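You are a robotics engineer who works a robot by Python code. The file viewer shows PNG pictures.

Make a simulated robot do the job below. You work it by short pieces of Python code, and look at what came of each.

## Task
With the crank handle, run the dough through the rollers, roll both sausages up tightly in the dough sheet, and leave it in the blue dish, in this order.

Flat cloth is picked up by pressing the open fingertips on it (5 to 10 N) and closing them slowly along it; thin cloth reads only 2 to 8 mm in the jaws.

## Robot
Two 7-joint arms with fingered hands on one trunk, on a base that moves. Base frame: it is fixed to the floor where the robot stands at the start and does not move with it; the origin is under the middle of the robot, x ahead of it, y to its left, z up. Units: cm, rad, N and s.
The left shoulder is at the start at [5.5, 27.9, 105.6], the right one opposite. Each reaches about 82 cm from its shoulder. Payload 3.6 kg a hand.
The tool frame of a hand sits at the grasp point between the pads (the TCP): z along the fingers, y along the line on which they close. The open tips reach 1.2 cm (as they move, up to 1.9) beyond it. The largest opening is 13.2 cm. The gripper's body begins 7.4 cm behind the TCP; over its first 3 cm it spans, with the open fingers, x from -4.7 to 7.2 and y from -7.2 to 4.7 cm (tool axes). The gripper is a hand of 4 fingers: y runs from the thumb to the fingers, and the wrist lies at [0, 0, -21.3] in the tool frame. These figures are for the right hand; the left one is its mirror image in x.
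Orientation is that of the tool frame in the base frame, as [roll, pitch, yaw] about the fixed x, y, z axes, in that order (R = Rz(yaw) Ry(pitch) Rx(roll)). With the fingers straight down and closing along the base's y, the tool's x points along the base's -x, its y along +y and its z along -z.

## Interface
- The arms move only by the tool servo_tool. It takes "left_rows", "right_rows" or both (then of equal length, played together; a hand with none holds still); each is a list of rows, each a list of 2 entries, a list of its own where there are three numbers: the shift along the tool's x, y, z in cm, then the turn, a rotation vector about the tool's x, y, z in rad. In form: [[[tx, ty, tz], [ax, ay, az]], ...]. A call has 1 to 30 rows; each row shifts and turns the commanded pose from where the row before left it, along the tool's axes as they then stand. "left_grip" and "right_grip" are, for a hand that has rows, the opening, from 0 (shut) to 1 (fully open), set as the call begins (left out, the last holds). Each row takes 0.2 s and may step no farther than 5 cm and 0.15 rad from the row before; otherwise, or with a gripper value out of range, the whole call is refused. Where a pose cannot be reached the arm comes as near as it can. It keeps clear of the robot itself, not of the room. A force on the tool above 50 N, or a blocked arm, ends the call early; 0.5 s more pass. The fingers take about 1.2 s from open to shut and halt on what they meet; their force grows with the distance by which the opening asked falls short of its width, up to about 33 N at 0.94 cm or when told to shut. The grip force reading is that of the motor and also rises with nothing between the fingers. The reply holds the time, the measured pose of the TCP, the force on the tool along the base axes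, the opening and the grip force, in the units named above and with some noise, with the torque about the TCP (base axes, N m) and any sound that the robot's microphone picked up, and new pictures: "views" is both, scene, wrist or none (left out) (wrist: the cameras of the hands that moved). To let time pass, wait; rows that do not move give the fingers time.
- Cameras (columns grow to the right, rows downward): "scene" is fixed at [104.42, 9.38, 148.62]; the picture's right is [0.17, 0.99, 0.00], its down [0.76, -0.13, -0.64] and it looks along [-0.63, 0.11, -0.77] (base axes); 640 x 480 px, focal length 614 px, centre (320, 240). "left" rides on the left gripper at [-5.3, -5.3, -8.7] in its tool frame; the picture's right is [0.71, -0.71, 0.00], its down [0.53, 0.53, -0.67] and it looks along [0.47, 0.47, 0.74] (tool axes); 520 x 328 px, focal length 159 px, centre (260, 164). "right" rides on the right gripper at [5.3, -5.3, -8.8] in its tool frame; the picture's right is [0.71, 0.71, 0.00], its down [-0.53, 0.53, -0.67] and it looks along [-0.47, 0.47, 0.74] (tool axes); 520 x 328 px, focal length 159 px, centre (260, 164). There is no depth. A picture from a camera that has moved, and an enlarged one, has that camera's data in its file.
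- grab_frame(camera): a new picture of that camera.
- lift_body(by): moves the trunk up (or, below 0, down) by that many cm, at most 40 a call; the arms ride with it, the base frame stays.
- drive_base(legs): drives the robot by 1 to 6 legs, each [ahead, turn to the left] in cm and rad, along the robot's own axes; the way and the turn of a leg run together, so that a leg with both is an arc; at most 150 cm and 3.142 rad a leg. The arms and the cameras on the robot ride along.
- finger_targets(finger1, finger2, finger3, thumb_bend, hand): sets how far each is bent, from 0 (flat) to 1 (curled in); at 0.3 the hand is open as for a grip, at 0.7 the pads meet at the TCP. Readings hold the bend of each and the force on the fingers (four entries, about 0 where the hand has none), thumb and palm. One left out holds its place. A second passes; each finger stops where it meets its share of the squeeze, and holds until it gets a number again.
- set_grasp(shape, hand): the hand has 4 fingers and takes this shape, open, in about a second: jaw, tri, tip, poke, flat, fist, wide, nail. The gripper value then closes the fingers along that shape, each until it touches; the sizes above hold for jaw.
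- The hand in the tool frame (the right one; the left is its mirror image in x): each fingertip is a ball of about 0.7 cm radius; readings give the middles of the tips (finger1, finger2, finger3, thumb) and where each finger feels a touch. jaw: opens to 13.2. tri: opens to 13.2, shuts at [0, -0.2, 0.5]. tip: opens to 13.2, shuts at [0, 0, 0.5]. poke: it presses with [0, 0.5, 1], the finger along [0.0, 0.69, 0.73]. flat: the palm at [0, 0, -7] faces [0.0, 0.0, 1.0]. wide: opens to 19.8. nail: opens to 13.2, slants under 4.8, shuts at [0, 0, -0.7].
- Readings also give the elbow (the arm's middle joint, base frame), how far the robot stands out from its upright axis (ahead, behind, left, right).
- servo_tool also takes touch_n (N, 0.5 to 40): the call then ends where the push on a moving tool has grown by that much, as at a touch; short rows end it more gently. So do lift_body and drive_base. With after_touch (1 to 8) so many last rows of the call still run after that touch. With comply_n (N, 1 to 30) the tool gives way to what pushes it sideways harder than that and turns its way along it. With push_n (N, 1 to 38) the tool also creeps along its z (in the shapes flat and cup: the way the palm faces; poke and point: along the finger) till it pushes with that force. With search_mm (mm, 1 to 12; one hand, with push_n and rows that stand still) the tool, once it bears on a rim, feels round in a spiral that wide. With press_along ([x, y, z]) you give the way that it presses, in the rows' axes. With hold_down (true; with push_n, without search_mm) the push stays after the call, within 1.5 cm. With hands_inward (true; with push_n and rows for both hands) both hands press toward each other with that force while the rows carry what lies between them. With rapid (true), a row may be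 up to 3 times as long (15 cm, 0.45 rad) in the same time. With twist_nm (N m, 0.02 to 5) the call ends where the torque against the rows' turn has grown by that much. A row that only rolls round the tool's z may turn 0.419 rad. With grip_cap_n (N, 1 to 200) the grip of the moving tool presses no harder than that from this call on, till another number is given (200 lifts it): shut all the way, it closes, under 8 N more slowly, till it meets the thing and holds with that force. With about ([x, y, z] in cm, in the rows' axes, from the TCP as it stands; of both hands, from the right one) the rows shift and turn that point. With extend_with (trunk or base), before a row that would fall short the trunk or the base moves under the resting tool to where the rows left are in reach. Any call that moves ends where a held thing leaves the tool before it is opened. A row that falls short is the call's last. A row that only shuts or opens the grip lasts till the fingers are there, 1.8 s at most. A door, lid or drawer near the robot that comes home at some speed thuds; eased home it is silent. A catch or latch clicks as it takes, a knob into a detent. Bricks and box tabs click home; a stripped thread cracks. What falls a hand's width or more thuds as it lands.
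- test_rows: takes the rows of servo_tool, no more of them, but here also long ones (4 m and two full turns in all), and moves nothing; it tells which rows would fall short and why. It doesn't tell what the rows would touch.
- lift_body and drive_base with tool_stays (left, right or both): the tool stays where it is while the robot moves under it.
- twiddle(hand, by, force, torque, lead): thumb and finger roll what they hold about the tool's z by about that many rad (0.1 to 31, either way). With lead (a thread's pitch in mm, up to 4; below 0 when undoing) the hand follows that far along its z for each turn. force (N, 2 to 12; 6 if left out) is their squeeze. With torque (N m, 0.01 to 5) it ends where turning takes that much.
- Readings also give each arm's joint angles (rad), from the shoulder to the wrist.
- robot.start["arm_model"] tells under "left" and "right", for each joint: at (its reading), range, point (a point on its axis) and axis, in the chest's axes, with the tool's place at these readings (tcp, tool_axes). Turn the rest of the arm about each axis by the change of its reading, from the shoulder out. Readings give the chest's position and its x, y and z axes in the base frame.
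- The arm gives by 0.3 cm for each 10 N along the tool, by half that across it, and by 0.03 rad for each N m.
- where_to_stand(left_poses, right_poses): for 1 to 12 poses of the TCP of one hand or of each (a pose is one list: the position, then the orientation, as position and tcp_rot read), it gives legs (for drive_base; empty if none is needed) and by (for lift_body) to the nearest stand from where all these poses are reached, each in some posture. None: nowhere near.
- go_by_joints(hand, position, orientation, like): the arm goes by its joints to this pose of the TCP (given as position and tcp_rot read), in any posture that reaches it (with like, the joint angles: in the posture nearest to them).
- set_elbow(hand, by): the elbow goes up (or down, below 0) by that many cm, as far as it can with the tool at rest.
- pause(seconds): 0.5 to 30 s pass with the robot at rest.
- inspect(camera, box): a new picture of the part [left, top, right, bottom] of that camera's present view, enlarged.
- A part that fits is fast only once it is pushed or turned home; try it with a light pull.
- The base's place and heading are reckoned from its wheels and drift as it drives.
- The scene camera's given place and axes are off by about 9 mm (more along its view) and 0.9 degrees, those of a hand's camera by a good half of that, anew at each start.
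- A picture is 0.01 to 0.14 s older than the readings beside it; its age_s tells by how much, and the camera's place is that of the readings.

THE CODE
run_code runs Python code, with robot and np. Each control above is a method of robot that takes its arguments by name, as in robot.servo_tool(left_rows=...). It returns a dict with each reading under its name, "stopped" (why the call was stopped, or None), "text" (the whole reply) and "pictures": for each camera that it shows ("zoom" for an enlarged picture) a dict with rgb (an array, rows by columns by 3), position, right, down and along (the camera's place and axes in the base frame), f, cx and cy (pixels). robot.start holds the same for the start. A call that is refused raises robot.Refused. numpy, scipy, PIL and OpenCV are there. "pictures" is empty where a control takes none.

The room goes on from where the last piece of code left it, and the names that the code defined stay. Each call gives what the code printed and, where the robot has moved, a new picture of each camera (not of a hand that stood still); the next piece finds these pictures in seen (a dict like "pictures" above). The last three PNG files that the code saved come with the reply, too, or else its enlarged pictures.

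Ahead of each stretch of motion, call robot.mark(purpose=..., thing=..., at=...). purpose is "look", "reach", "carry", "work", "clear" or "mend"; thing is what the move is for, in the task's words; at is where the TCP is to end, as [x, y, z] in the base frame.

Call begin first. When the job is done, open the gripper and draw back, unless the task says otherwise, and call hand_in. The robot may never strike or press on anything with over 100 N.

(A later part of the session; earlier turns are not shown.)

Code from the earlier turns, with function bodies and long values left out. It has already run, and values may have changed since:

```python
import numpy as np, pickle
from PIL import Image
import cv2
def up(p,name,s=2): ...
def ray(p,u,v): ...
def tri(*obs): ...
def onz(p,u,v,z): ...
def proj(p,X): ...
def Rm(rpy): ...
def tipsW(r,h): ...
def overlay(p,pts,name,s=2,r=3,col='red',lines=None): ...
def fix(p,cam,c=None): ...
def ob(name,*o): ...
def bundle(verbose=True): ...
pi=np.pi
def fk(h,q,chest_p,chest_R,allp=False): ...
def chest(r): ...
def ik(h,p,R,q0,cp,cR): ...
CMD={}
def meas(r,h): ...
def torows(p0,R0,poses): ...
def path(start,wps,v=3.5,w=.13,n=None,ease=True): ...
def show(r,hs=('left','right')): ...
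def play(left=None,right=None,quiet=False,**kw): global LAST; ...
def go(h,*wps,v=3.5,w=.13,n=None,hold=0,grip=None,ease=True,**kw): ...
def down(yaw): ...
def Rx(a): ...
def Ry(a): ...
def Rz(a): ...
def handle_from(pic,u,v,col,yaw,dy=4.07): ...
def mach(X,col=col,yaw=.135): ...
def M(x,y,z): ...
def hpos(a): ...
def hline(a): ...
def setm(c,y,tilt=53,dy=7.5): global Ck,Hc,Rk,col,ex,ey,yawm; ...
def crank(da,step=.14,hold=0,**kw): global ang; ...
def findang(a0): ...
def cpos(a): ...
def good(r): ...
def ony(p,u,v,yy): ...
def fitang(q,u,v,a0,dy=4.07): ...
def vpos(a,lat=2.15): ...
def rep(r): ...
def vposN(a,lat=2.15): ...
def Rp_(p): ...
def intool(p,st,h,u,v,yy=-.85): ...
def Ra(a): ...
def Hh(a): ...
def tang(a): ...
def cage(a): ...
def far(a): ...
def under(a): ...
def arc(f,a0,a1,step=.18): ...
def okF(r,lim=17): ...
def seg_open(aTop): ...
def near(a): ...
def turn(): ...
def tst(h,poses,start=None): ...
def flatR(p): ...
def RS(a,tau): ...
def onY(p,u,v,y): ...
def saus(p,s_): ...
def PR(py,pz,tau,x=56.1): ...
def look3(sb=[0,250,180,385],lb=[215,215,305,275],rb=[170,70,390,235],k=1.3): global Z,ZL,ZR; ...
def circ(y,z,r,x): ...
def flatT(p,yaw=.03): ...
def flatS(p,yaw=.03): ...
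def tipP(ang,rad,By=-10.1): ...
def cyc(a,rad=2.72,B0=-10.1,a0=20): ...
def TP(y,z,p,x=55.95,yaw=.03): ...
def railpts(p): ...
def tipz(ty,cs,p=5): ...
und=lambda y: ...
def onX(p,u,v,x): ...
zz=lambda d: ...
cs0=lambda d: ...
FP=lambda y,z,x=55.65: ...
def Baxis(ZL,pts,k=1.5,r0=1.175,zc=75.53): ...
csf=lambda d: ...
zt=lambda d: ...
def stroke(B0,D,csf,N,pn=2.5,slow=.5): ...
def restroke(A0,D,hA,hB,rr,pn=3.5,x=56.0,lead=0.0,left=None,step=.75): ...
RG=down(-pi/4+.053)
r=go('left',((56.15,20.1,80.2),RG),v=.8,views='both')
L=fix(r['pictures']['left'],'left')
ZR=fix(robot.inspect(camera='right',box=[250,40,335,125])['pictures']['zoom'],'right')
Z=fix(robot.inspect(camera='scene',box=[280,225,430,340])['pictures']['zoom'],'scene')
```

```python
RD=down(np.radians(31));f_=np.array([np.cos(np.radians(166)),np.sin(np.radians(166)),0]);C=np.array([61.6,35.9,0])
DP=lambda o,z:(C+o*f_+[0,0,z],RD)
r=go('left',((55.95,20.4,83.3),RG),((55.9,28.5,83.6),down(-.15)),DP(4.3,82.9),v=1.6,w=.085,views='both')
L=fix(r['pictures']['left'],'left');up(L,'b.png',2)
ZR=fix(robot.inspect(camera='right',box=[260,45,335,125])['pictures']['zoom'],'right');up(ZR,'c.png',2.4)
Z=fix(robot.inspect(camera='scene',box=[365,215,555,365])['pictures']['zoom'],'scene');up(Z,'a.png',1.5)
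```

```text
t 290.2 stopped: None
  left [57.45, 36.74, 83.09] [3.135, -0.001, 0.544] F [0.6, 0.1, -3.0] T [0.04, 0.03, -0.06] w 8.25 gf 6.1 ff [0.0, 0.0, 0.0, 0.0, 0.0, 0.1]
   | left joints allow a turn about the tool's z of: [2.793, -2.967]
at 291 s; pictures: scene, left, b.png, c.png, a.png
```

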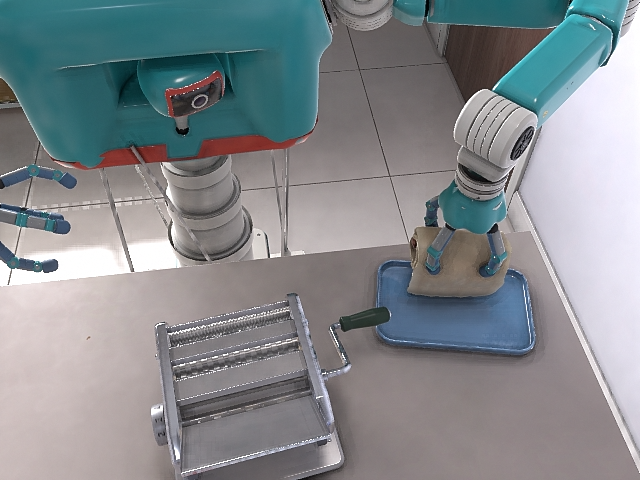

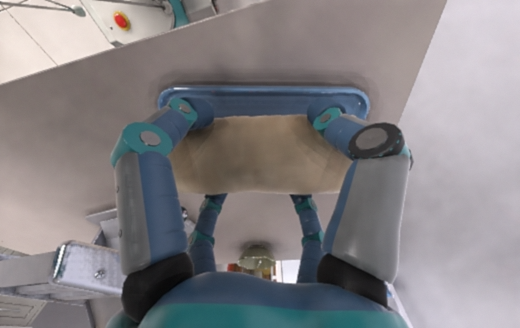

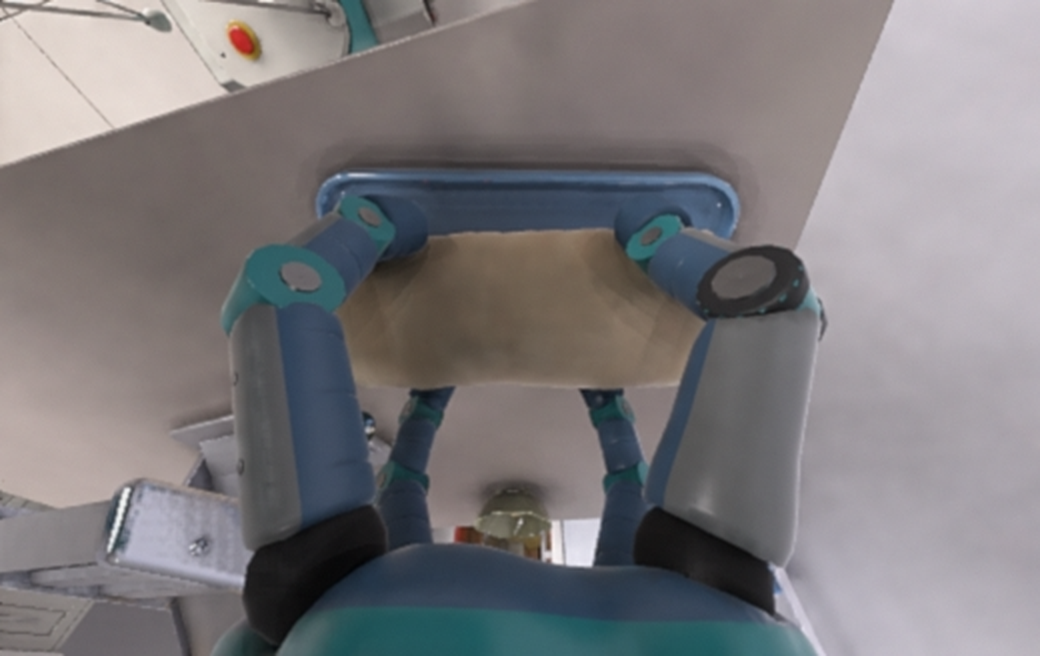

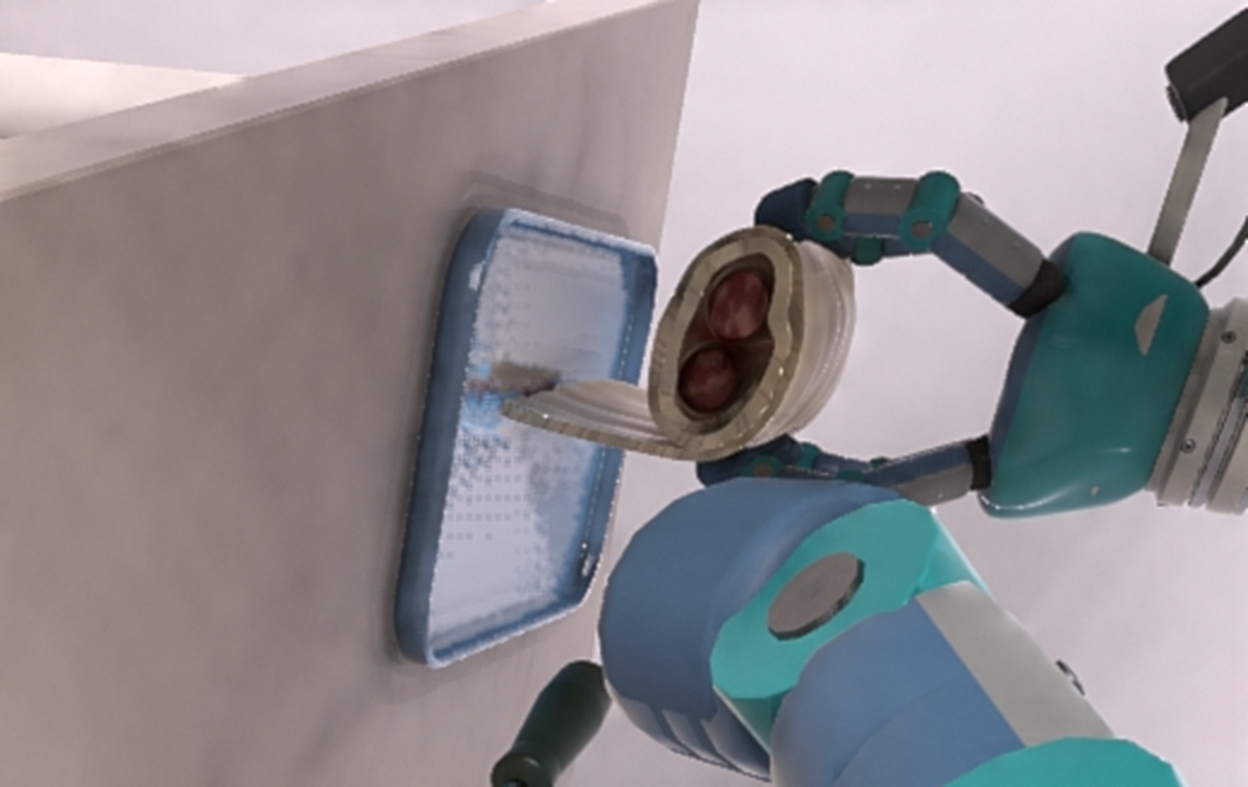

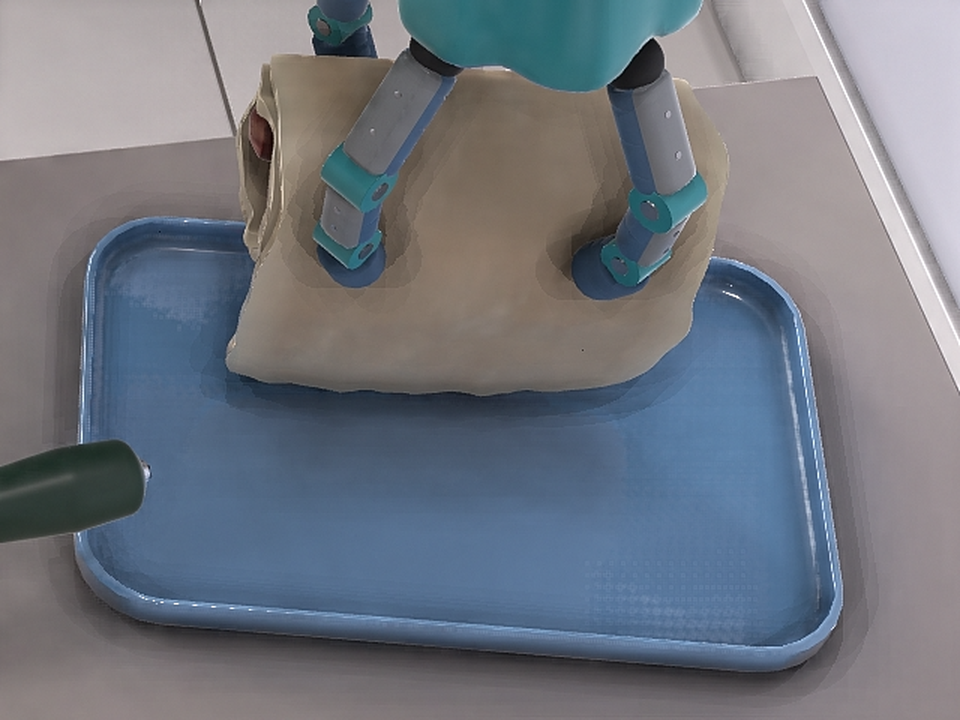

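```python
Xe,e=tri((ZR,507/2.4,408/2.4),(Z,230/1.5,365/1.5));print('flap corner',Xe,e,'offset',(Xe-C)@f_)
Xm,e=tri((ZR,560/2.4,385/2.4),(Z,480/1.5,394/1.5));print('flap mid?',Xm,e,(Xm-C)@f_)
print('dish',[onz(Z,u/1.5,v/1.5,75.1) for u,v in[(88,270),(78,540),(150,600),(760,648),(835,590),(800,310),(720,258),(160,217)]])
zE=Xe[2]-.6;z0=83.0-(zE-74.45);print('z0',z0)
Lf=7.0;al=np.arccos(1-(z0-77.9)/Lf)
ps=[DP(4.7,82.9-(82.9-z0)*.35),DP(4.9,82.9-(82.9-z0)*.75),DP(4.75,z0)]+[DP(4.9-Lf*np.sin(a),z0-Lf*(1-np.cos(a))-.1) for a in np.linspace(.1,al,11)]
print(np.round([[(p[0]-C)@f_,p[0][2]] for p in ps],2).tolist())
```

```text
flap corner [58.81 29.77 75.82] [0.14, 0.14] offset 1.2241438562840665
flap mid? [60.27 37.28 75.11] [0.1, 0.1] 1.6243455318746158
dish [array([54.04, 26.56, 75.1 ]), array([63.47, 24.21, 75.1 ]), array([65.72, 25.82, 75.1 ]), array([69.88, 42.5 , 75.1 ]), array([68.42, 45.29, 75.1 ]), array([58.9 , 47.87, 75.1 ]), array([56.62, 46.12, 75.1 ]), array([52.37, 29.24, 75.1 ])]
z0 82.23
[[4.7, 82.67], [4.9, 82.4], [4.75, 82.23], [4.2, 82.1], [3.45, 81.98], [2.73, 81.78], [2.02, 81.51], [1.35, 81.16], [0.72, 80.75], [0.14, 80.26], [-0.38, 79.72], [-0.85, 79.12], [-1.25, 78.48], [-1.57, 77.8]]
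at 291 s; pictures: none, as the robot has not moved
```

```python
z0=82.3;o0=5.5;al=np.arccos(1-(z0-77.9)/Lf)
ps=[DP(4.7,82.9),DP(5.2,82.75),DP(5.4,82.5),DP(5.25,z0-.05)]+[DP(o0-Lf*np.sin(a),z0-Lf*(1-np.cos(a))-.1) for a in np.linspace(.12,al,11)]+[DP(-1.15,77.45),DP(-1.2,77.25)]
robot.mark(purpose='carry',thing='dough roll',at=list(ps[-1][0].round(1)))
r=play(left=ps,touch_n=9,views='both')
ZR=fix(robot.inspect(camera='right',box=[260,55,320,125])['pictures']['zoom'],'right');up(ZR,'c.png',2.4)
Z=fix(robot.inspect(camera='scene',box=[365,225,555,365])['pictures']['zoom'],'scene');up(Z,'a.png',1.5)
L=fix(r['pictures']['left'],'left');up(L,'b.png',2)
```

```text
t 295.9 stopped: None
  left [62.77, 35.48, 77.7] [3.135, -0.003, 0.542] F [-1.8, 0.7, 4.4] T [-0.01, 0.03, 0.0] w 8.25 gf 6.1 ff [0.0, 0.1, 0.1, 0.0, 0.0, 0.0]
   | left joints allow a turn about the tool's z of: [2.793, -3.142]
at 296 s; pictures: scene, left, c.png, a.png, b.png
```

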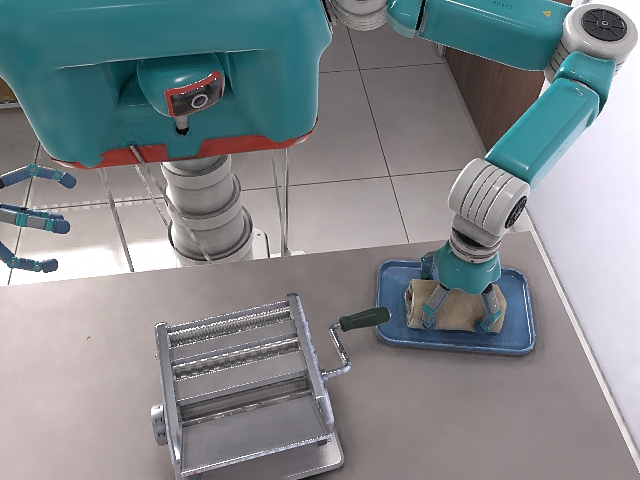

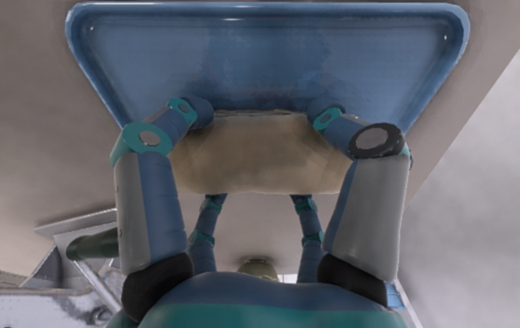

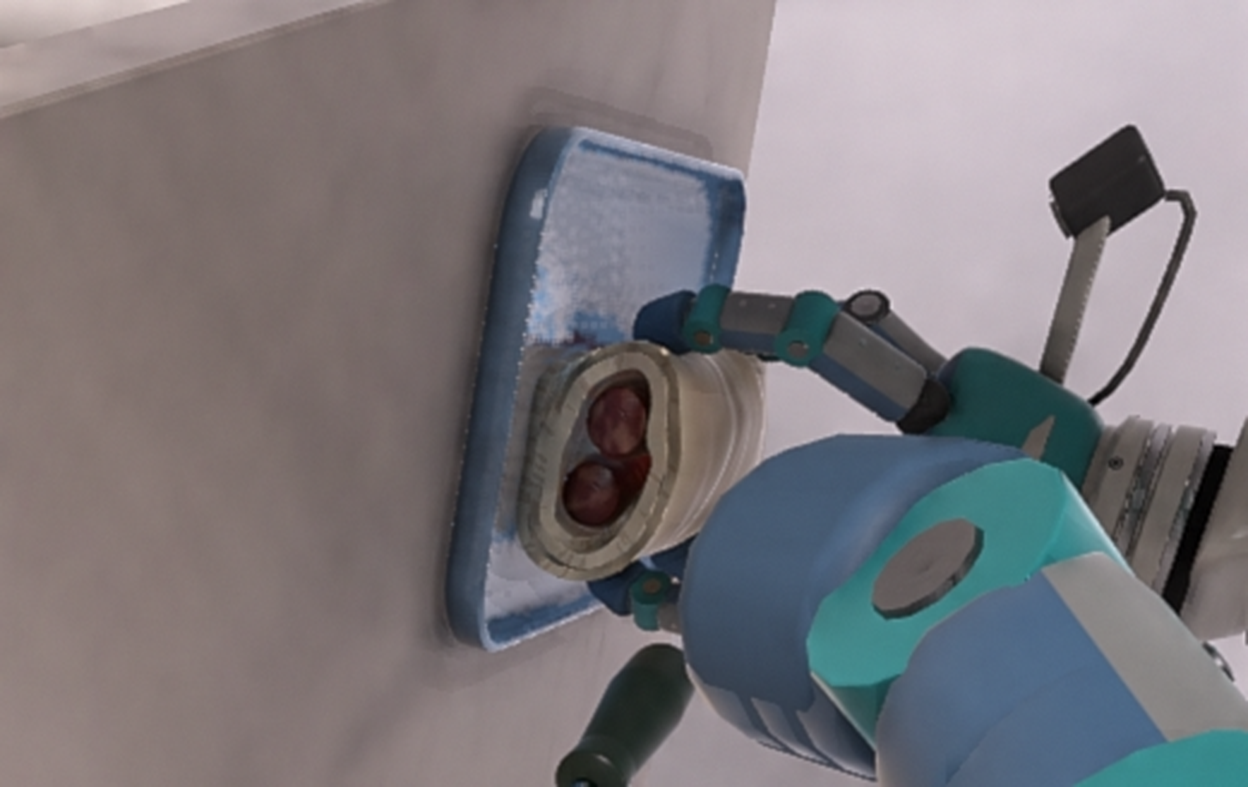

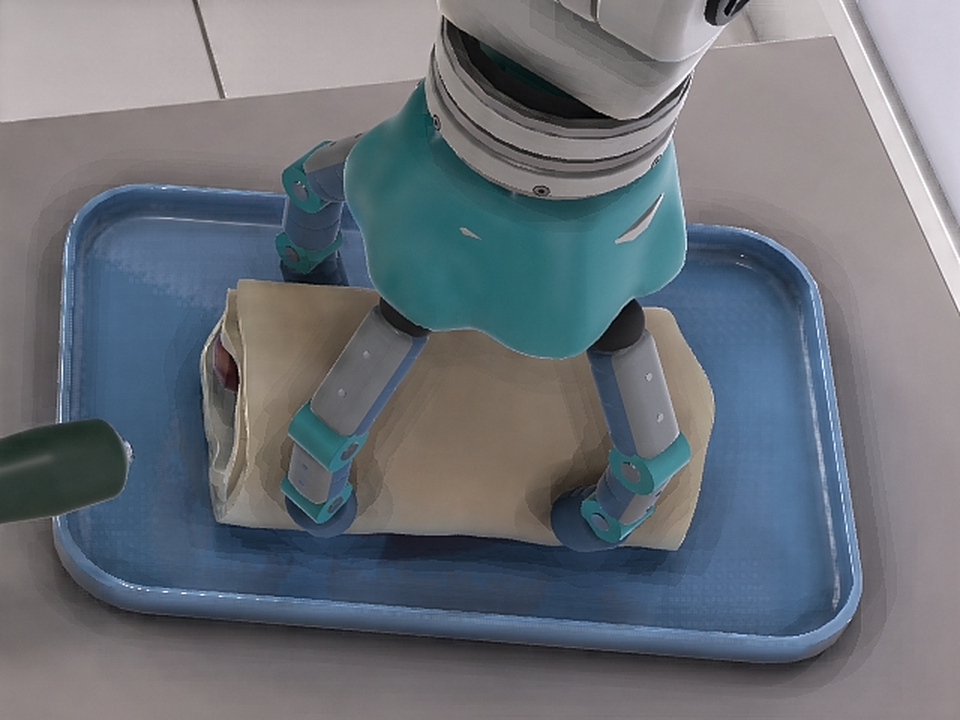

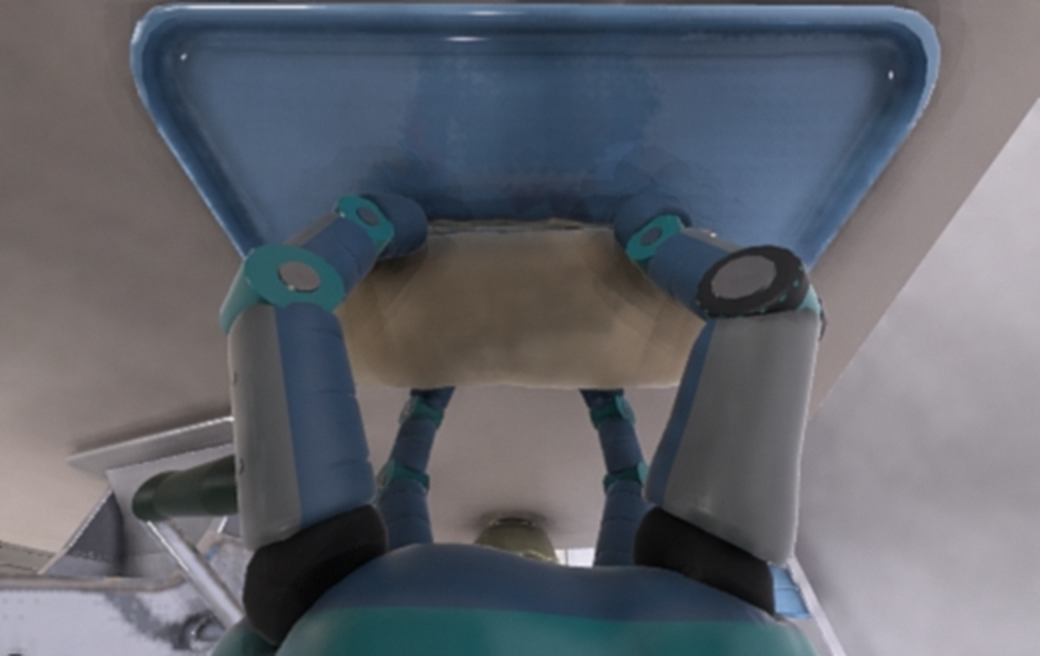

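```python
robot.mark(purpose='clear',thing='dough roll',at=[50,38,92])
p0=CMD['left'][0]
r=play(left=[(p0+[0,0,.2],RD),(p0+[0,0,.35],RD),(p0+[0,0,.4],RD),(p0+[0,0,.4],RD)],left_grip=.95,quiet=True);show(r,['left'])
r=go('left',(p0+[0,0,5],RD),((56,37,88),RD),((49,38,91),RD),v=2.6,views='both')
ZR=fix(robot.inspect(camera='right',box=[262,62,306,112])['pictures']['zoom'],'right');up(ZR,'c.png',2.4)
Z=fix(robot.inspect(camera='scene',box=[365,235,555,365])['pictures']['zoom'],'scene');up(Z,'a.png',1.5)
L=fix(r['pictures']['left'],'left')
ZL=fix(robot.inspect(camera='left',box=[180,130,340,240])['pictures']['zoom'],'left');up(ZL,'b.png',2)
```

```text
t 297.2 stopped: None
  left [62.78, 35.52, 77.75] [3.135, -0.001, 0.542] F [0.5, 1.1, 0.8] T [0.03, -0.01, -0.01] w 12.43 gf 0.1 ff [0.1, 0.0, 0.0, 0.0, 0.1, 0.1]
   | left joints allow a turn about the tool's z of: [2.793, -3.142]
t 299.7 stopped: None
  left [48.98, 37.63, 91.07] [3.138, 0.002, 0.545] F [0.9, -0.1, -0.4] T [0.02, 0.01, -0.03] w 12.38 gf 0.1 ff [0.0, 0.1, 0.0, 0.0, 0.0, 0.1]
   | left joints allow a turn about the tool's z of: [2.793, -3.142]
at 300 s; pictures: scene, left, c.png, a.png, b.png
```

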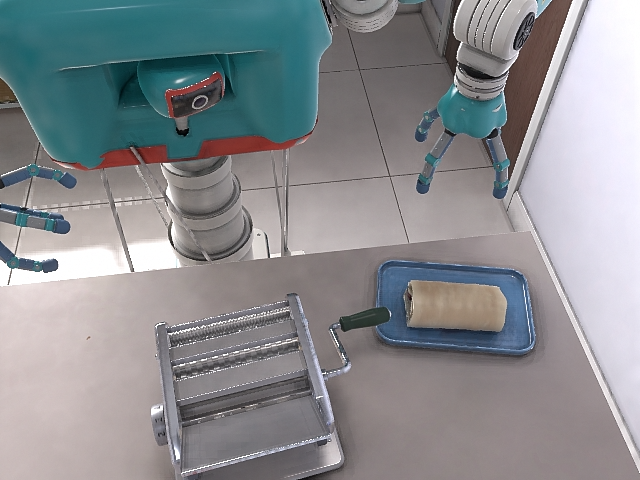

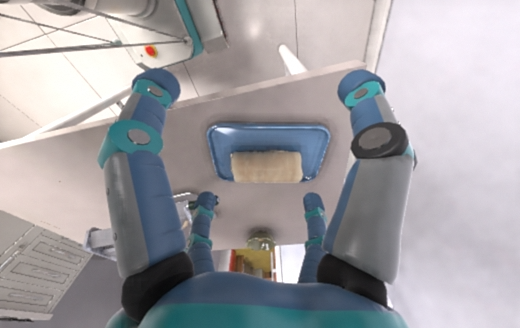

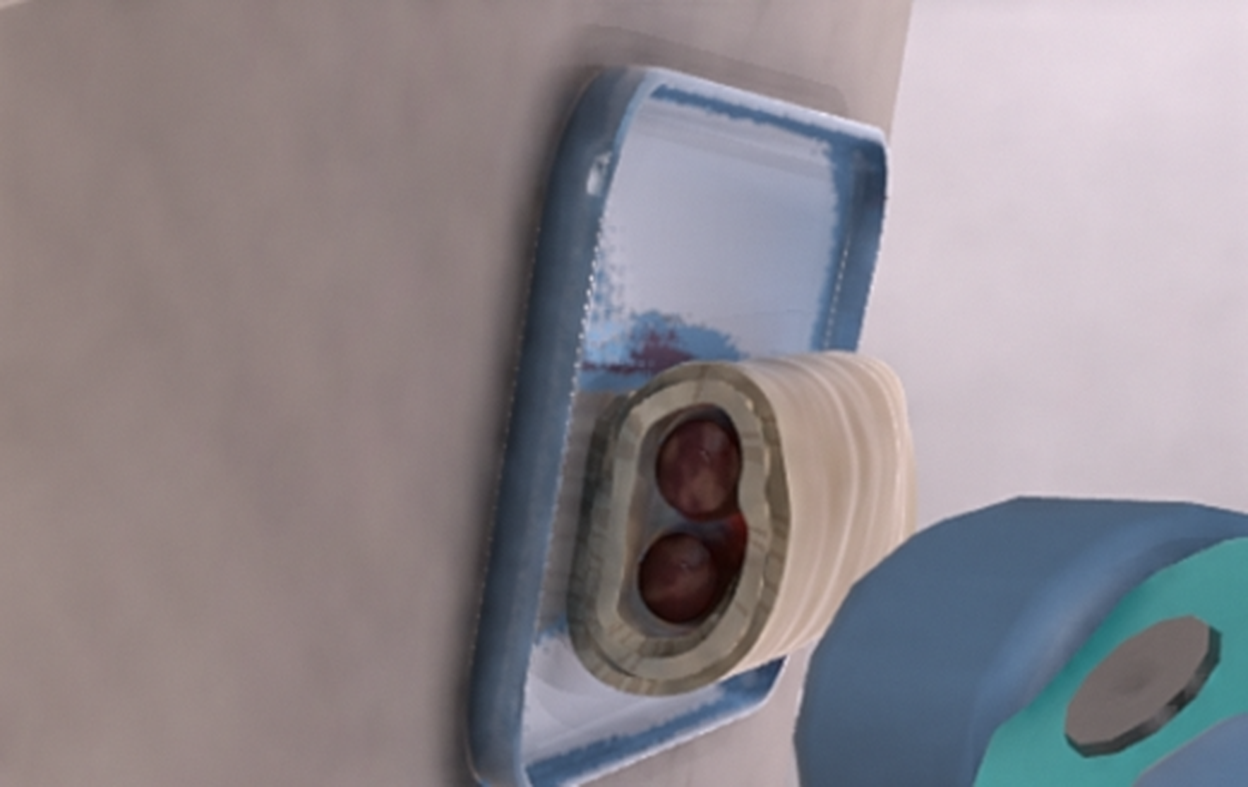

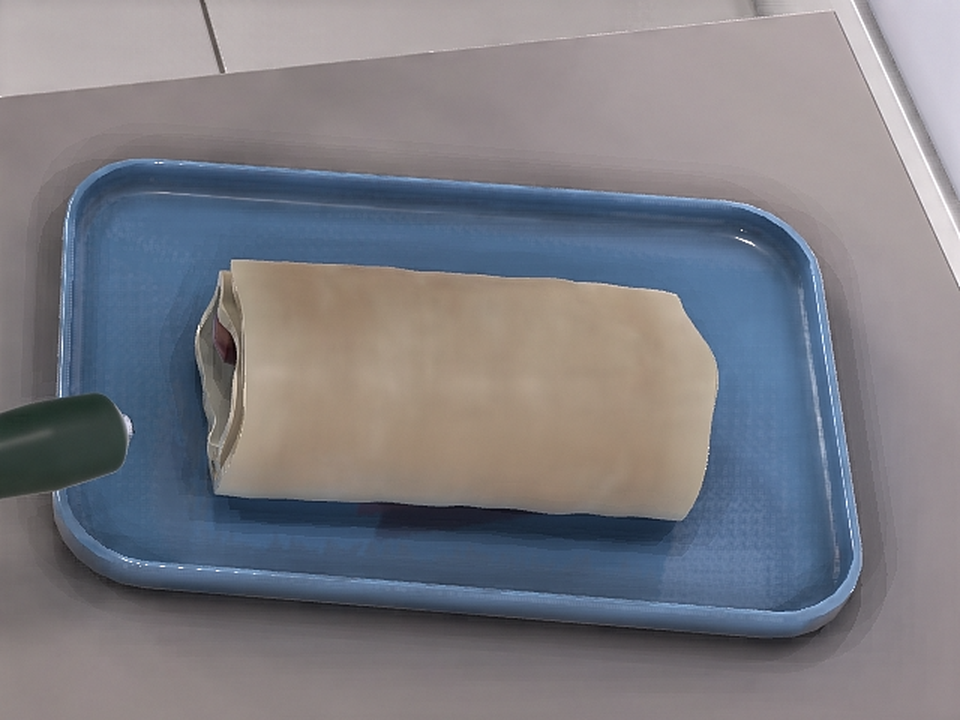

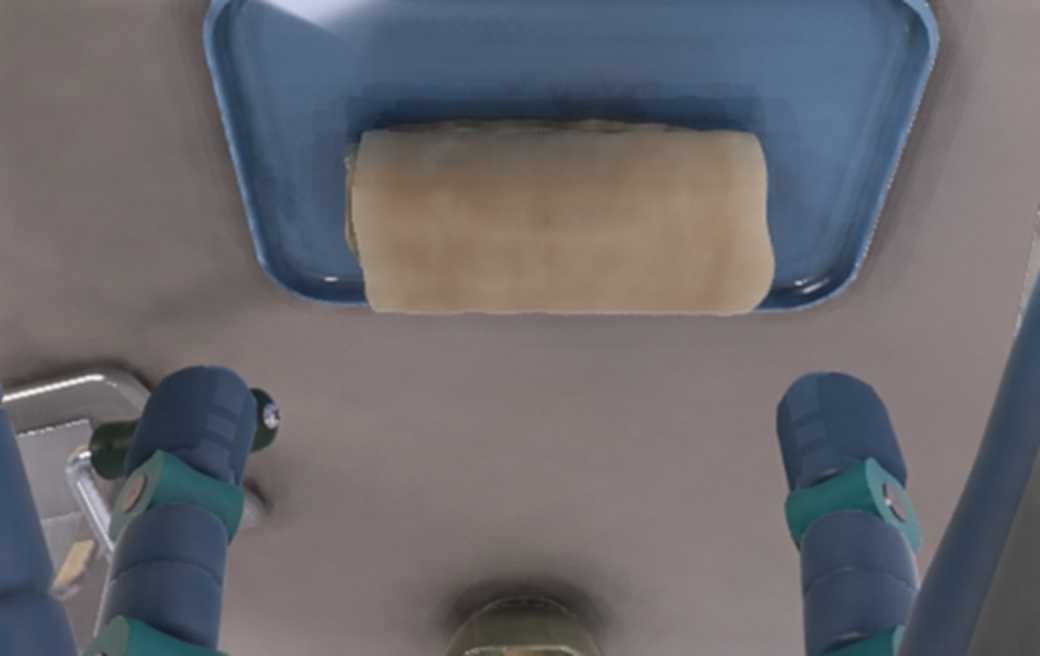

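```python
r=robot.pause(seconds=3);LAST=r;show(r)
Z2=fix(robot.inspect(camera='scene',box=[365,235,555,365])['pictures']['zoom'],'scene')
d=np.abs(cv2.GaussianBlur(Z2['rgb'],(7,7),0).astype(int)-cv2.GaussianBlur(Z['rgb'],(7,7),0).astype(int)).max(2);print('changed px',(d>25).sum())
S=robot.grab_frame(camera='scene')['pictures']['scene']
Image.fromarray(np.hstack([robot.start['pictures']['scene']['rgb'],S['rgb']])).save('a.png');up(Z2,'b.png',1.3)
```

```text
t 302.7 stopped: None
  left [49.0, 37.63, 91.05] [3.14, 0.004, 0.545] F [-0.4, -0.8, 0.3] T [0.02, -0.01, 0.02] w 12.38 gf 0.1 ff [0.0, 0.0, 0.0, 0.1, 0.0, 0.0]
  right [49.82, -16.13, 88.85] [2.202, -0.67, 2.709] F [0.9, 0.1, -0.2] T [0.03, 0.01, 0.03] w 9.22 gf 0.1 ff [0.0, 0.0, 0.0, 0.1, 0.1, 0.1]
changed px 0
at 303 s; pictures: scene, a.png, b.png
```

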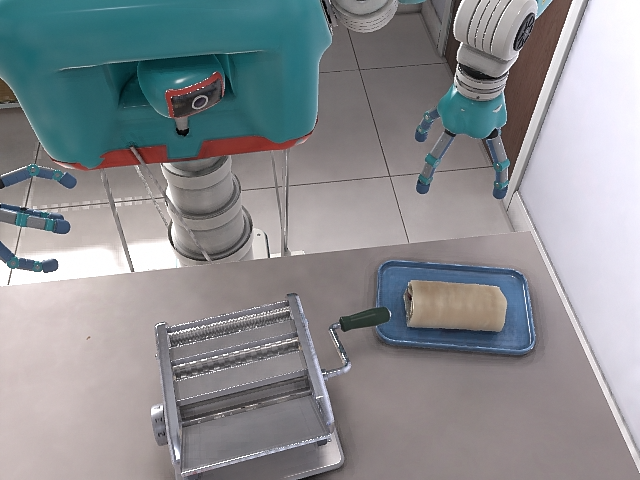

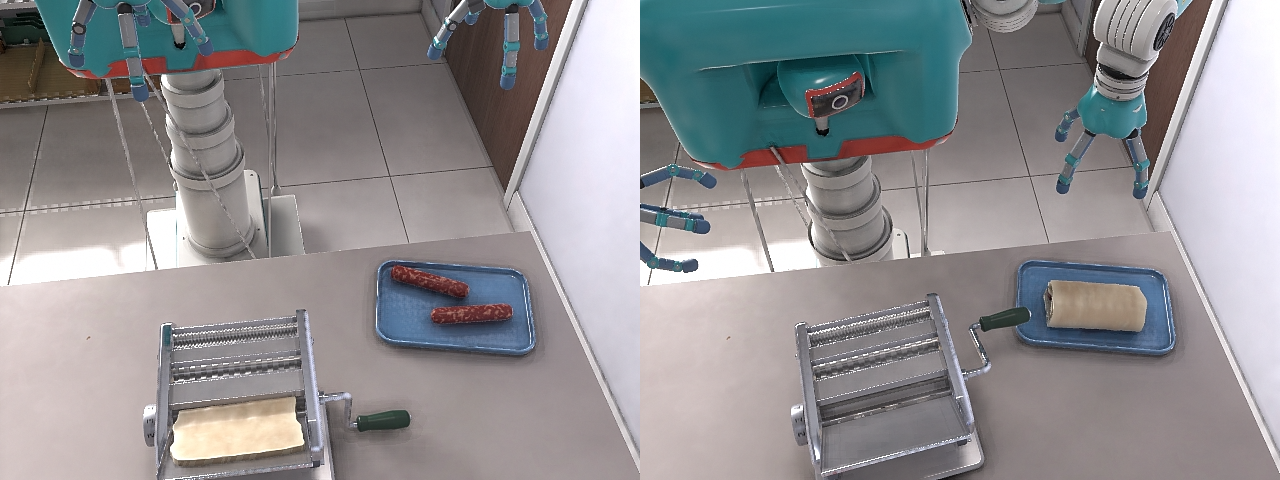

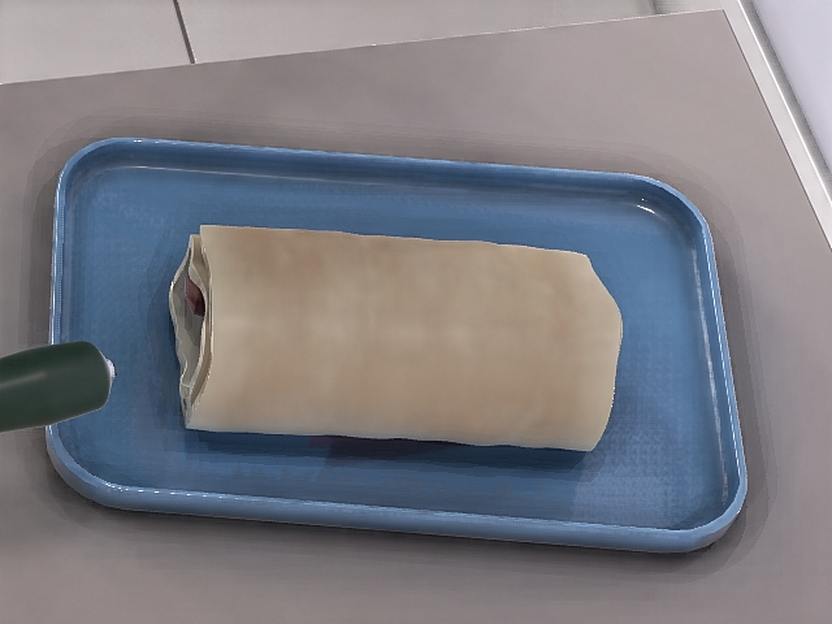

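Request:
hand_in()

```text
Handed in.
```

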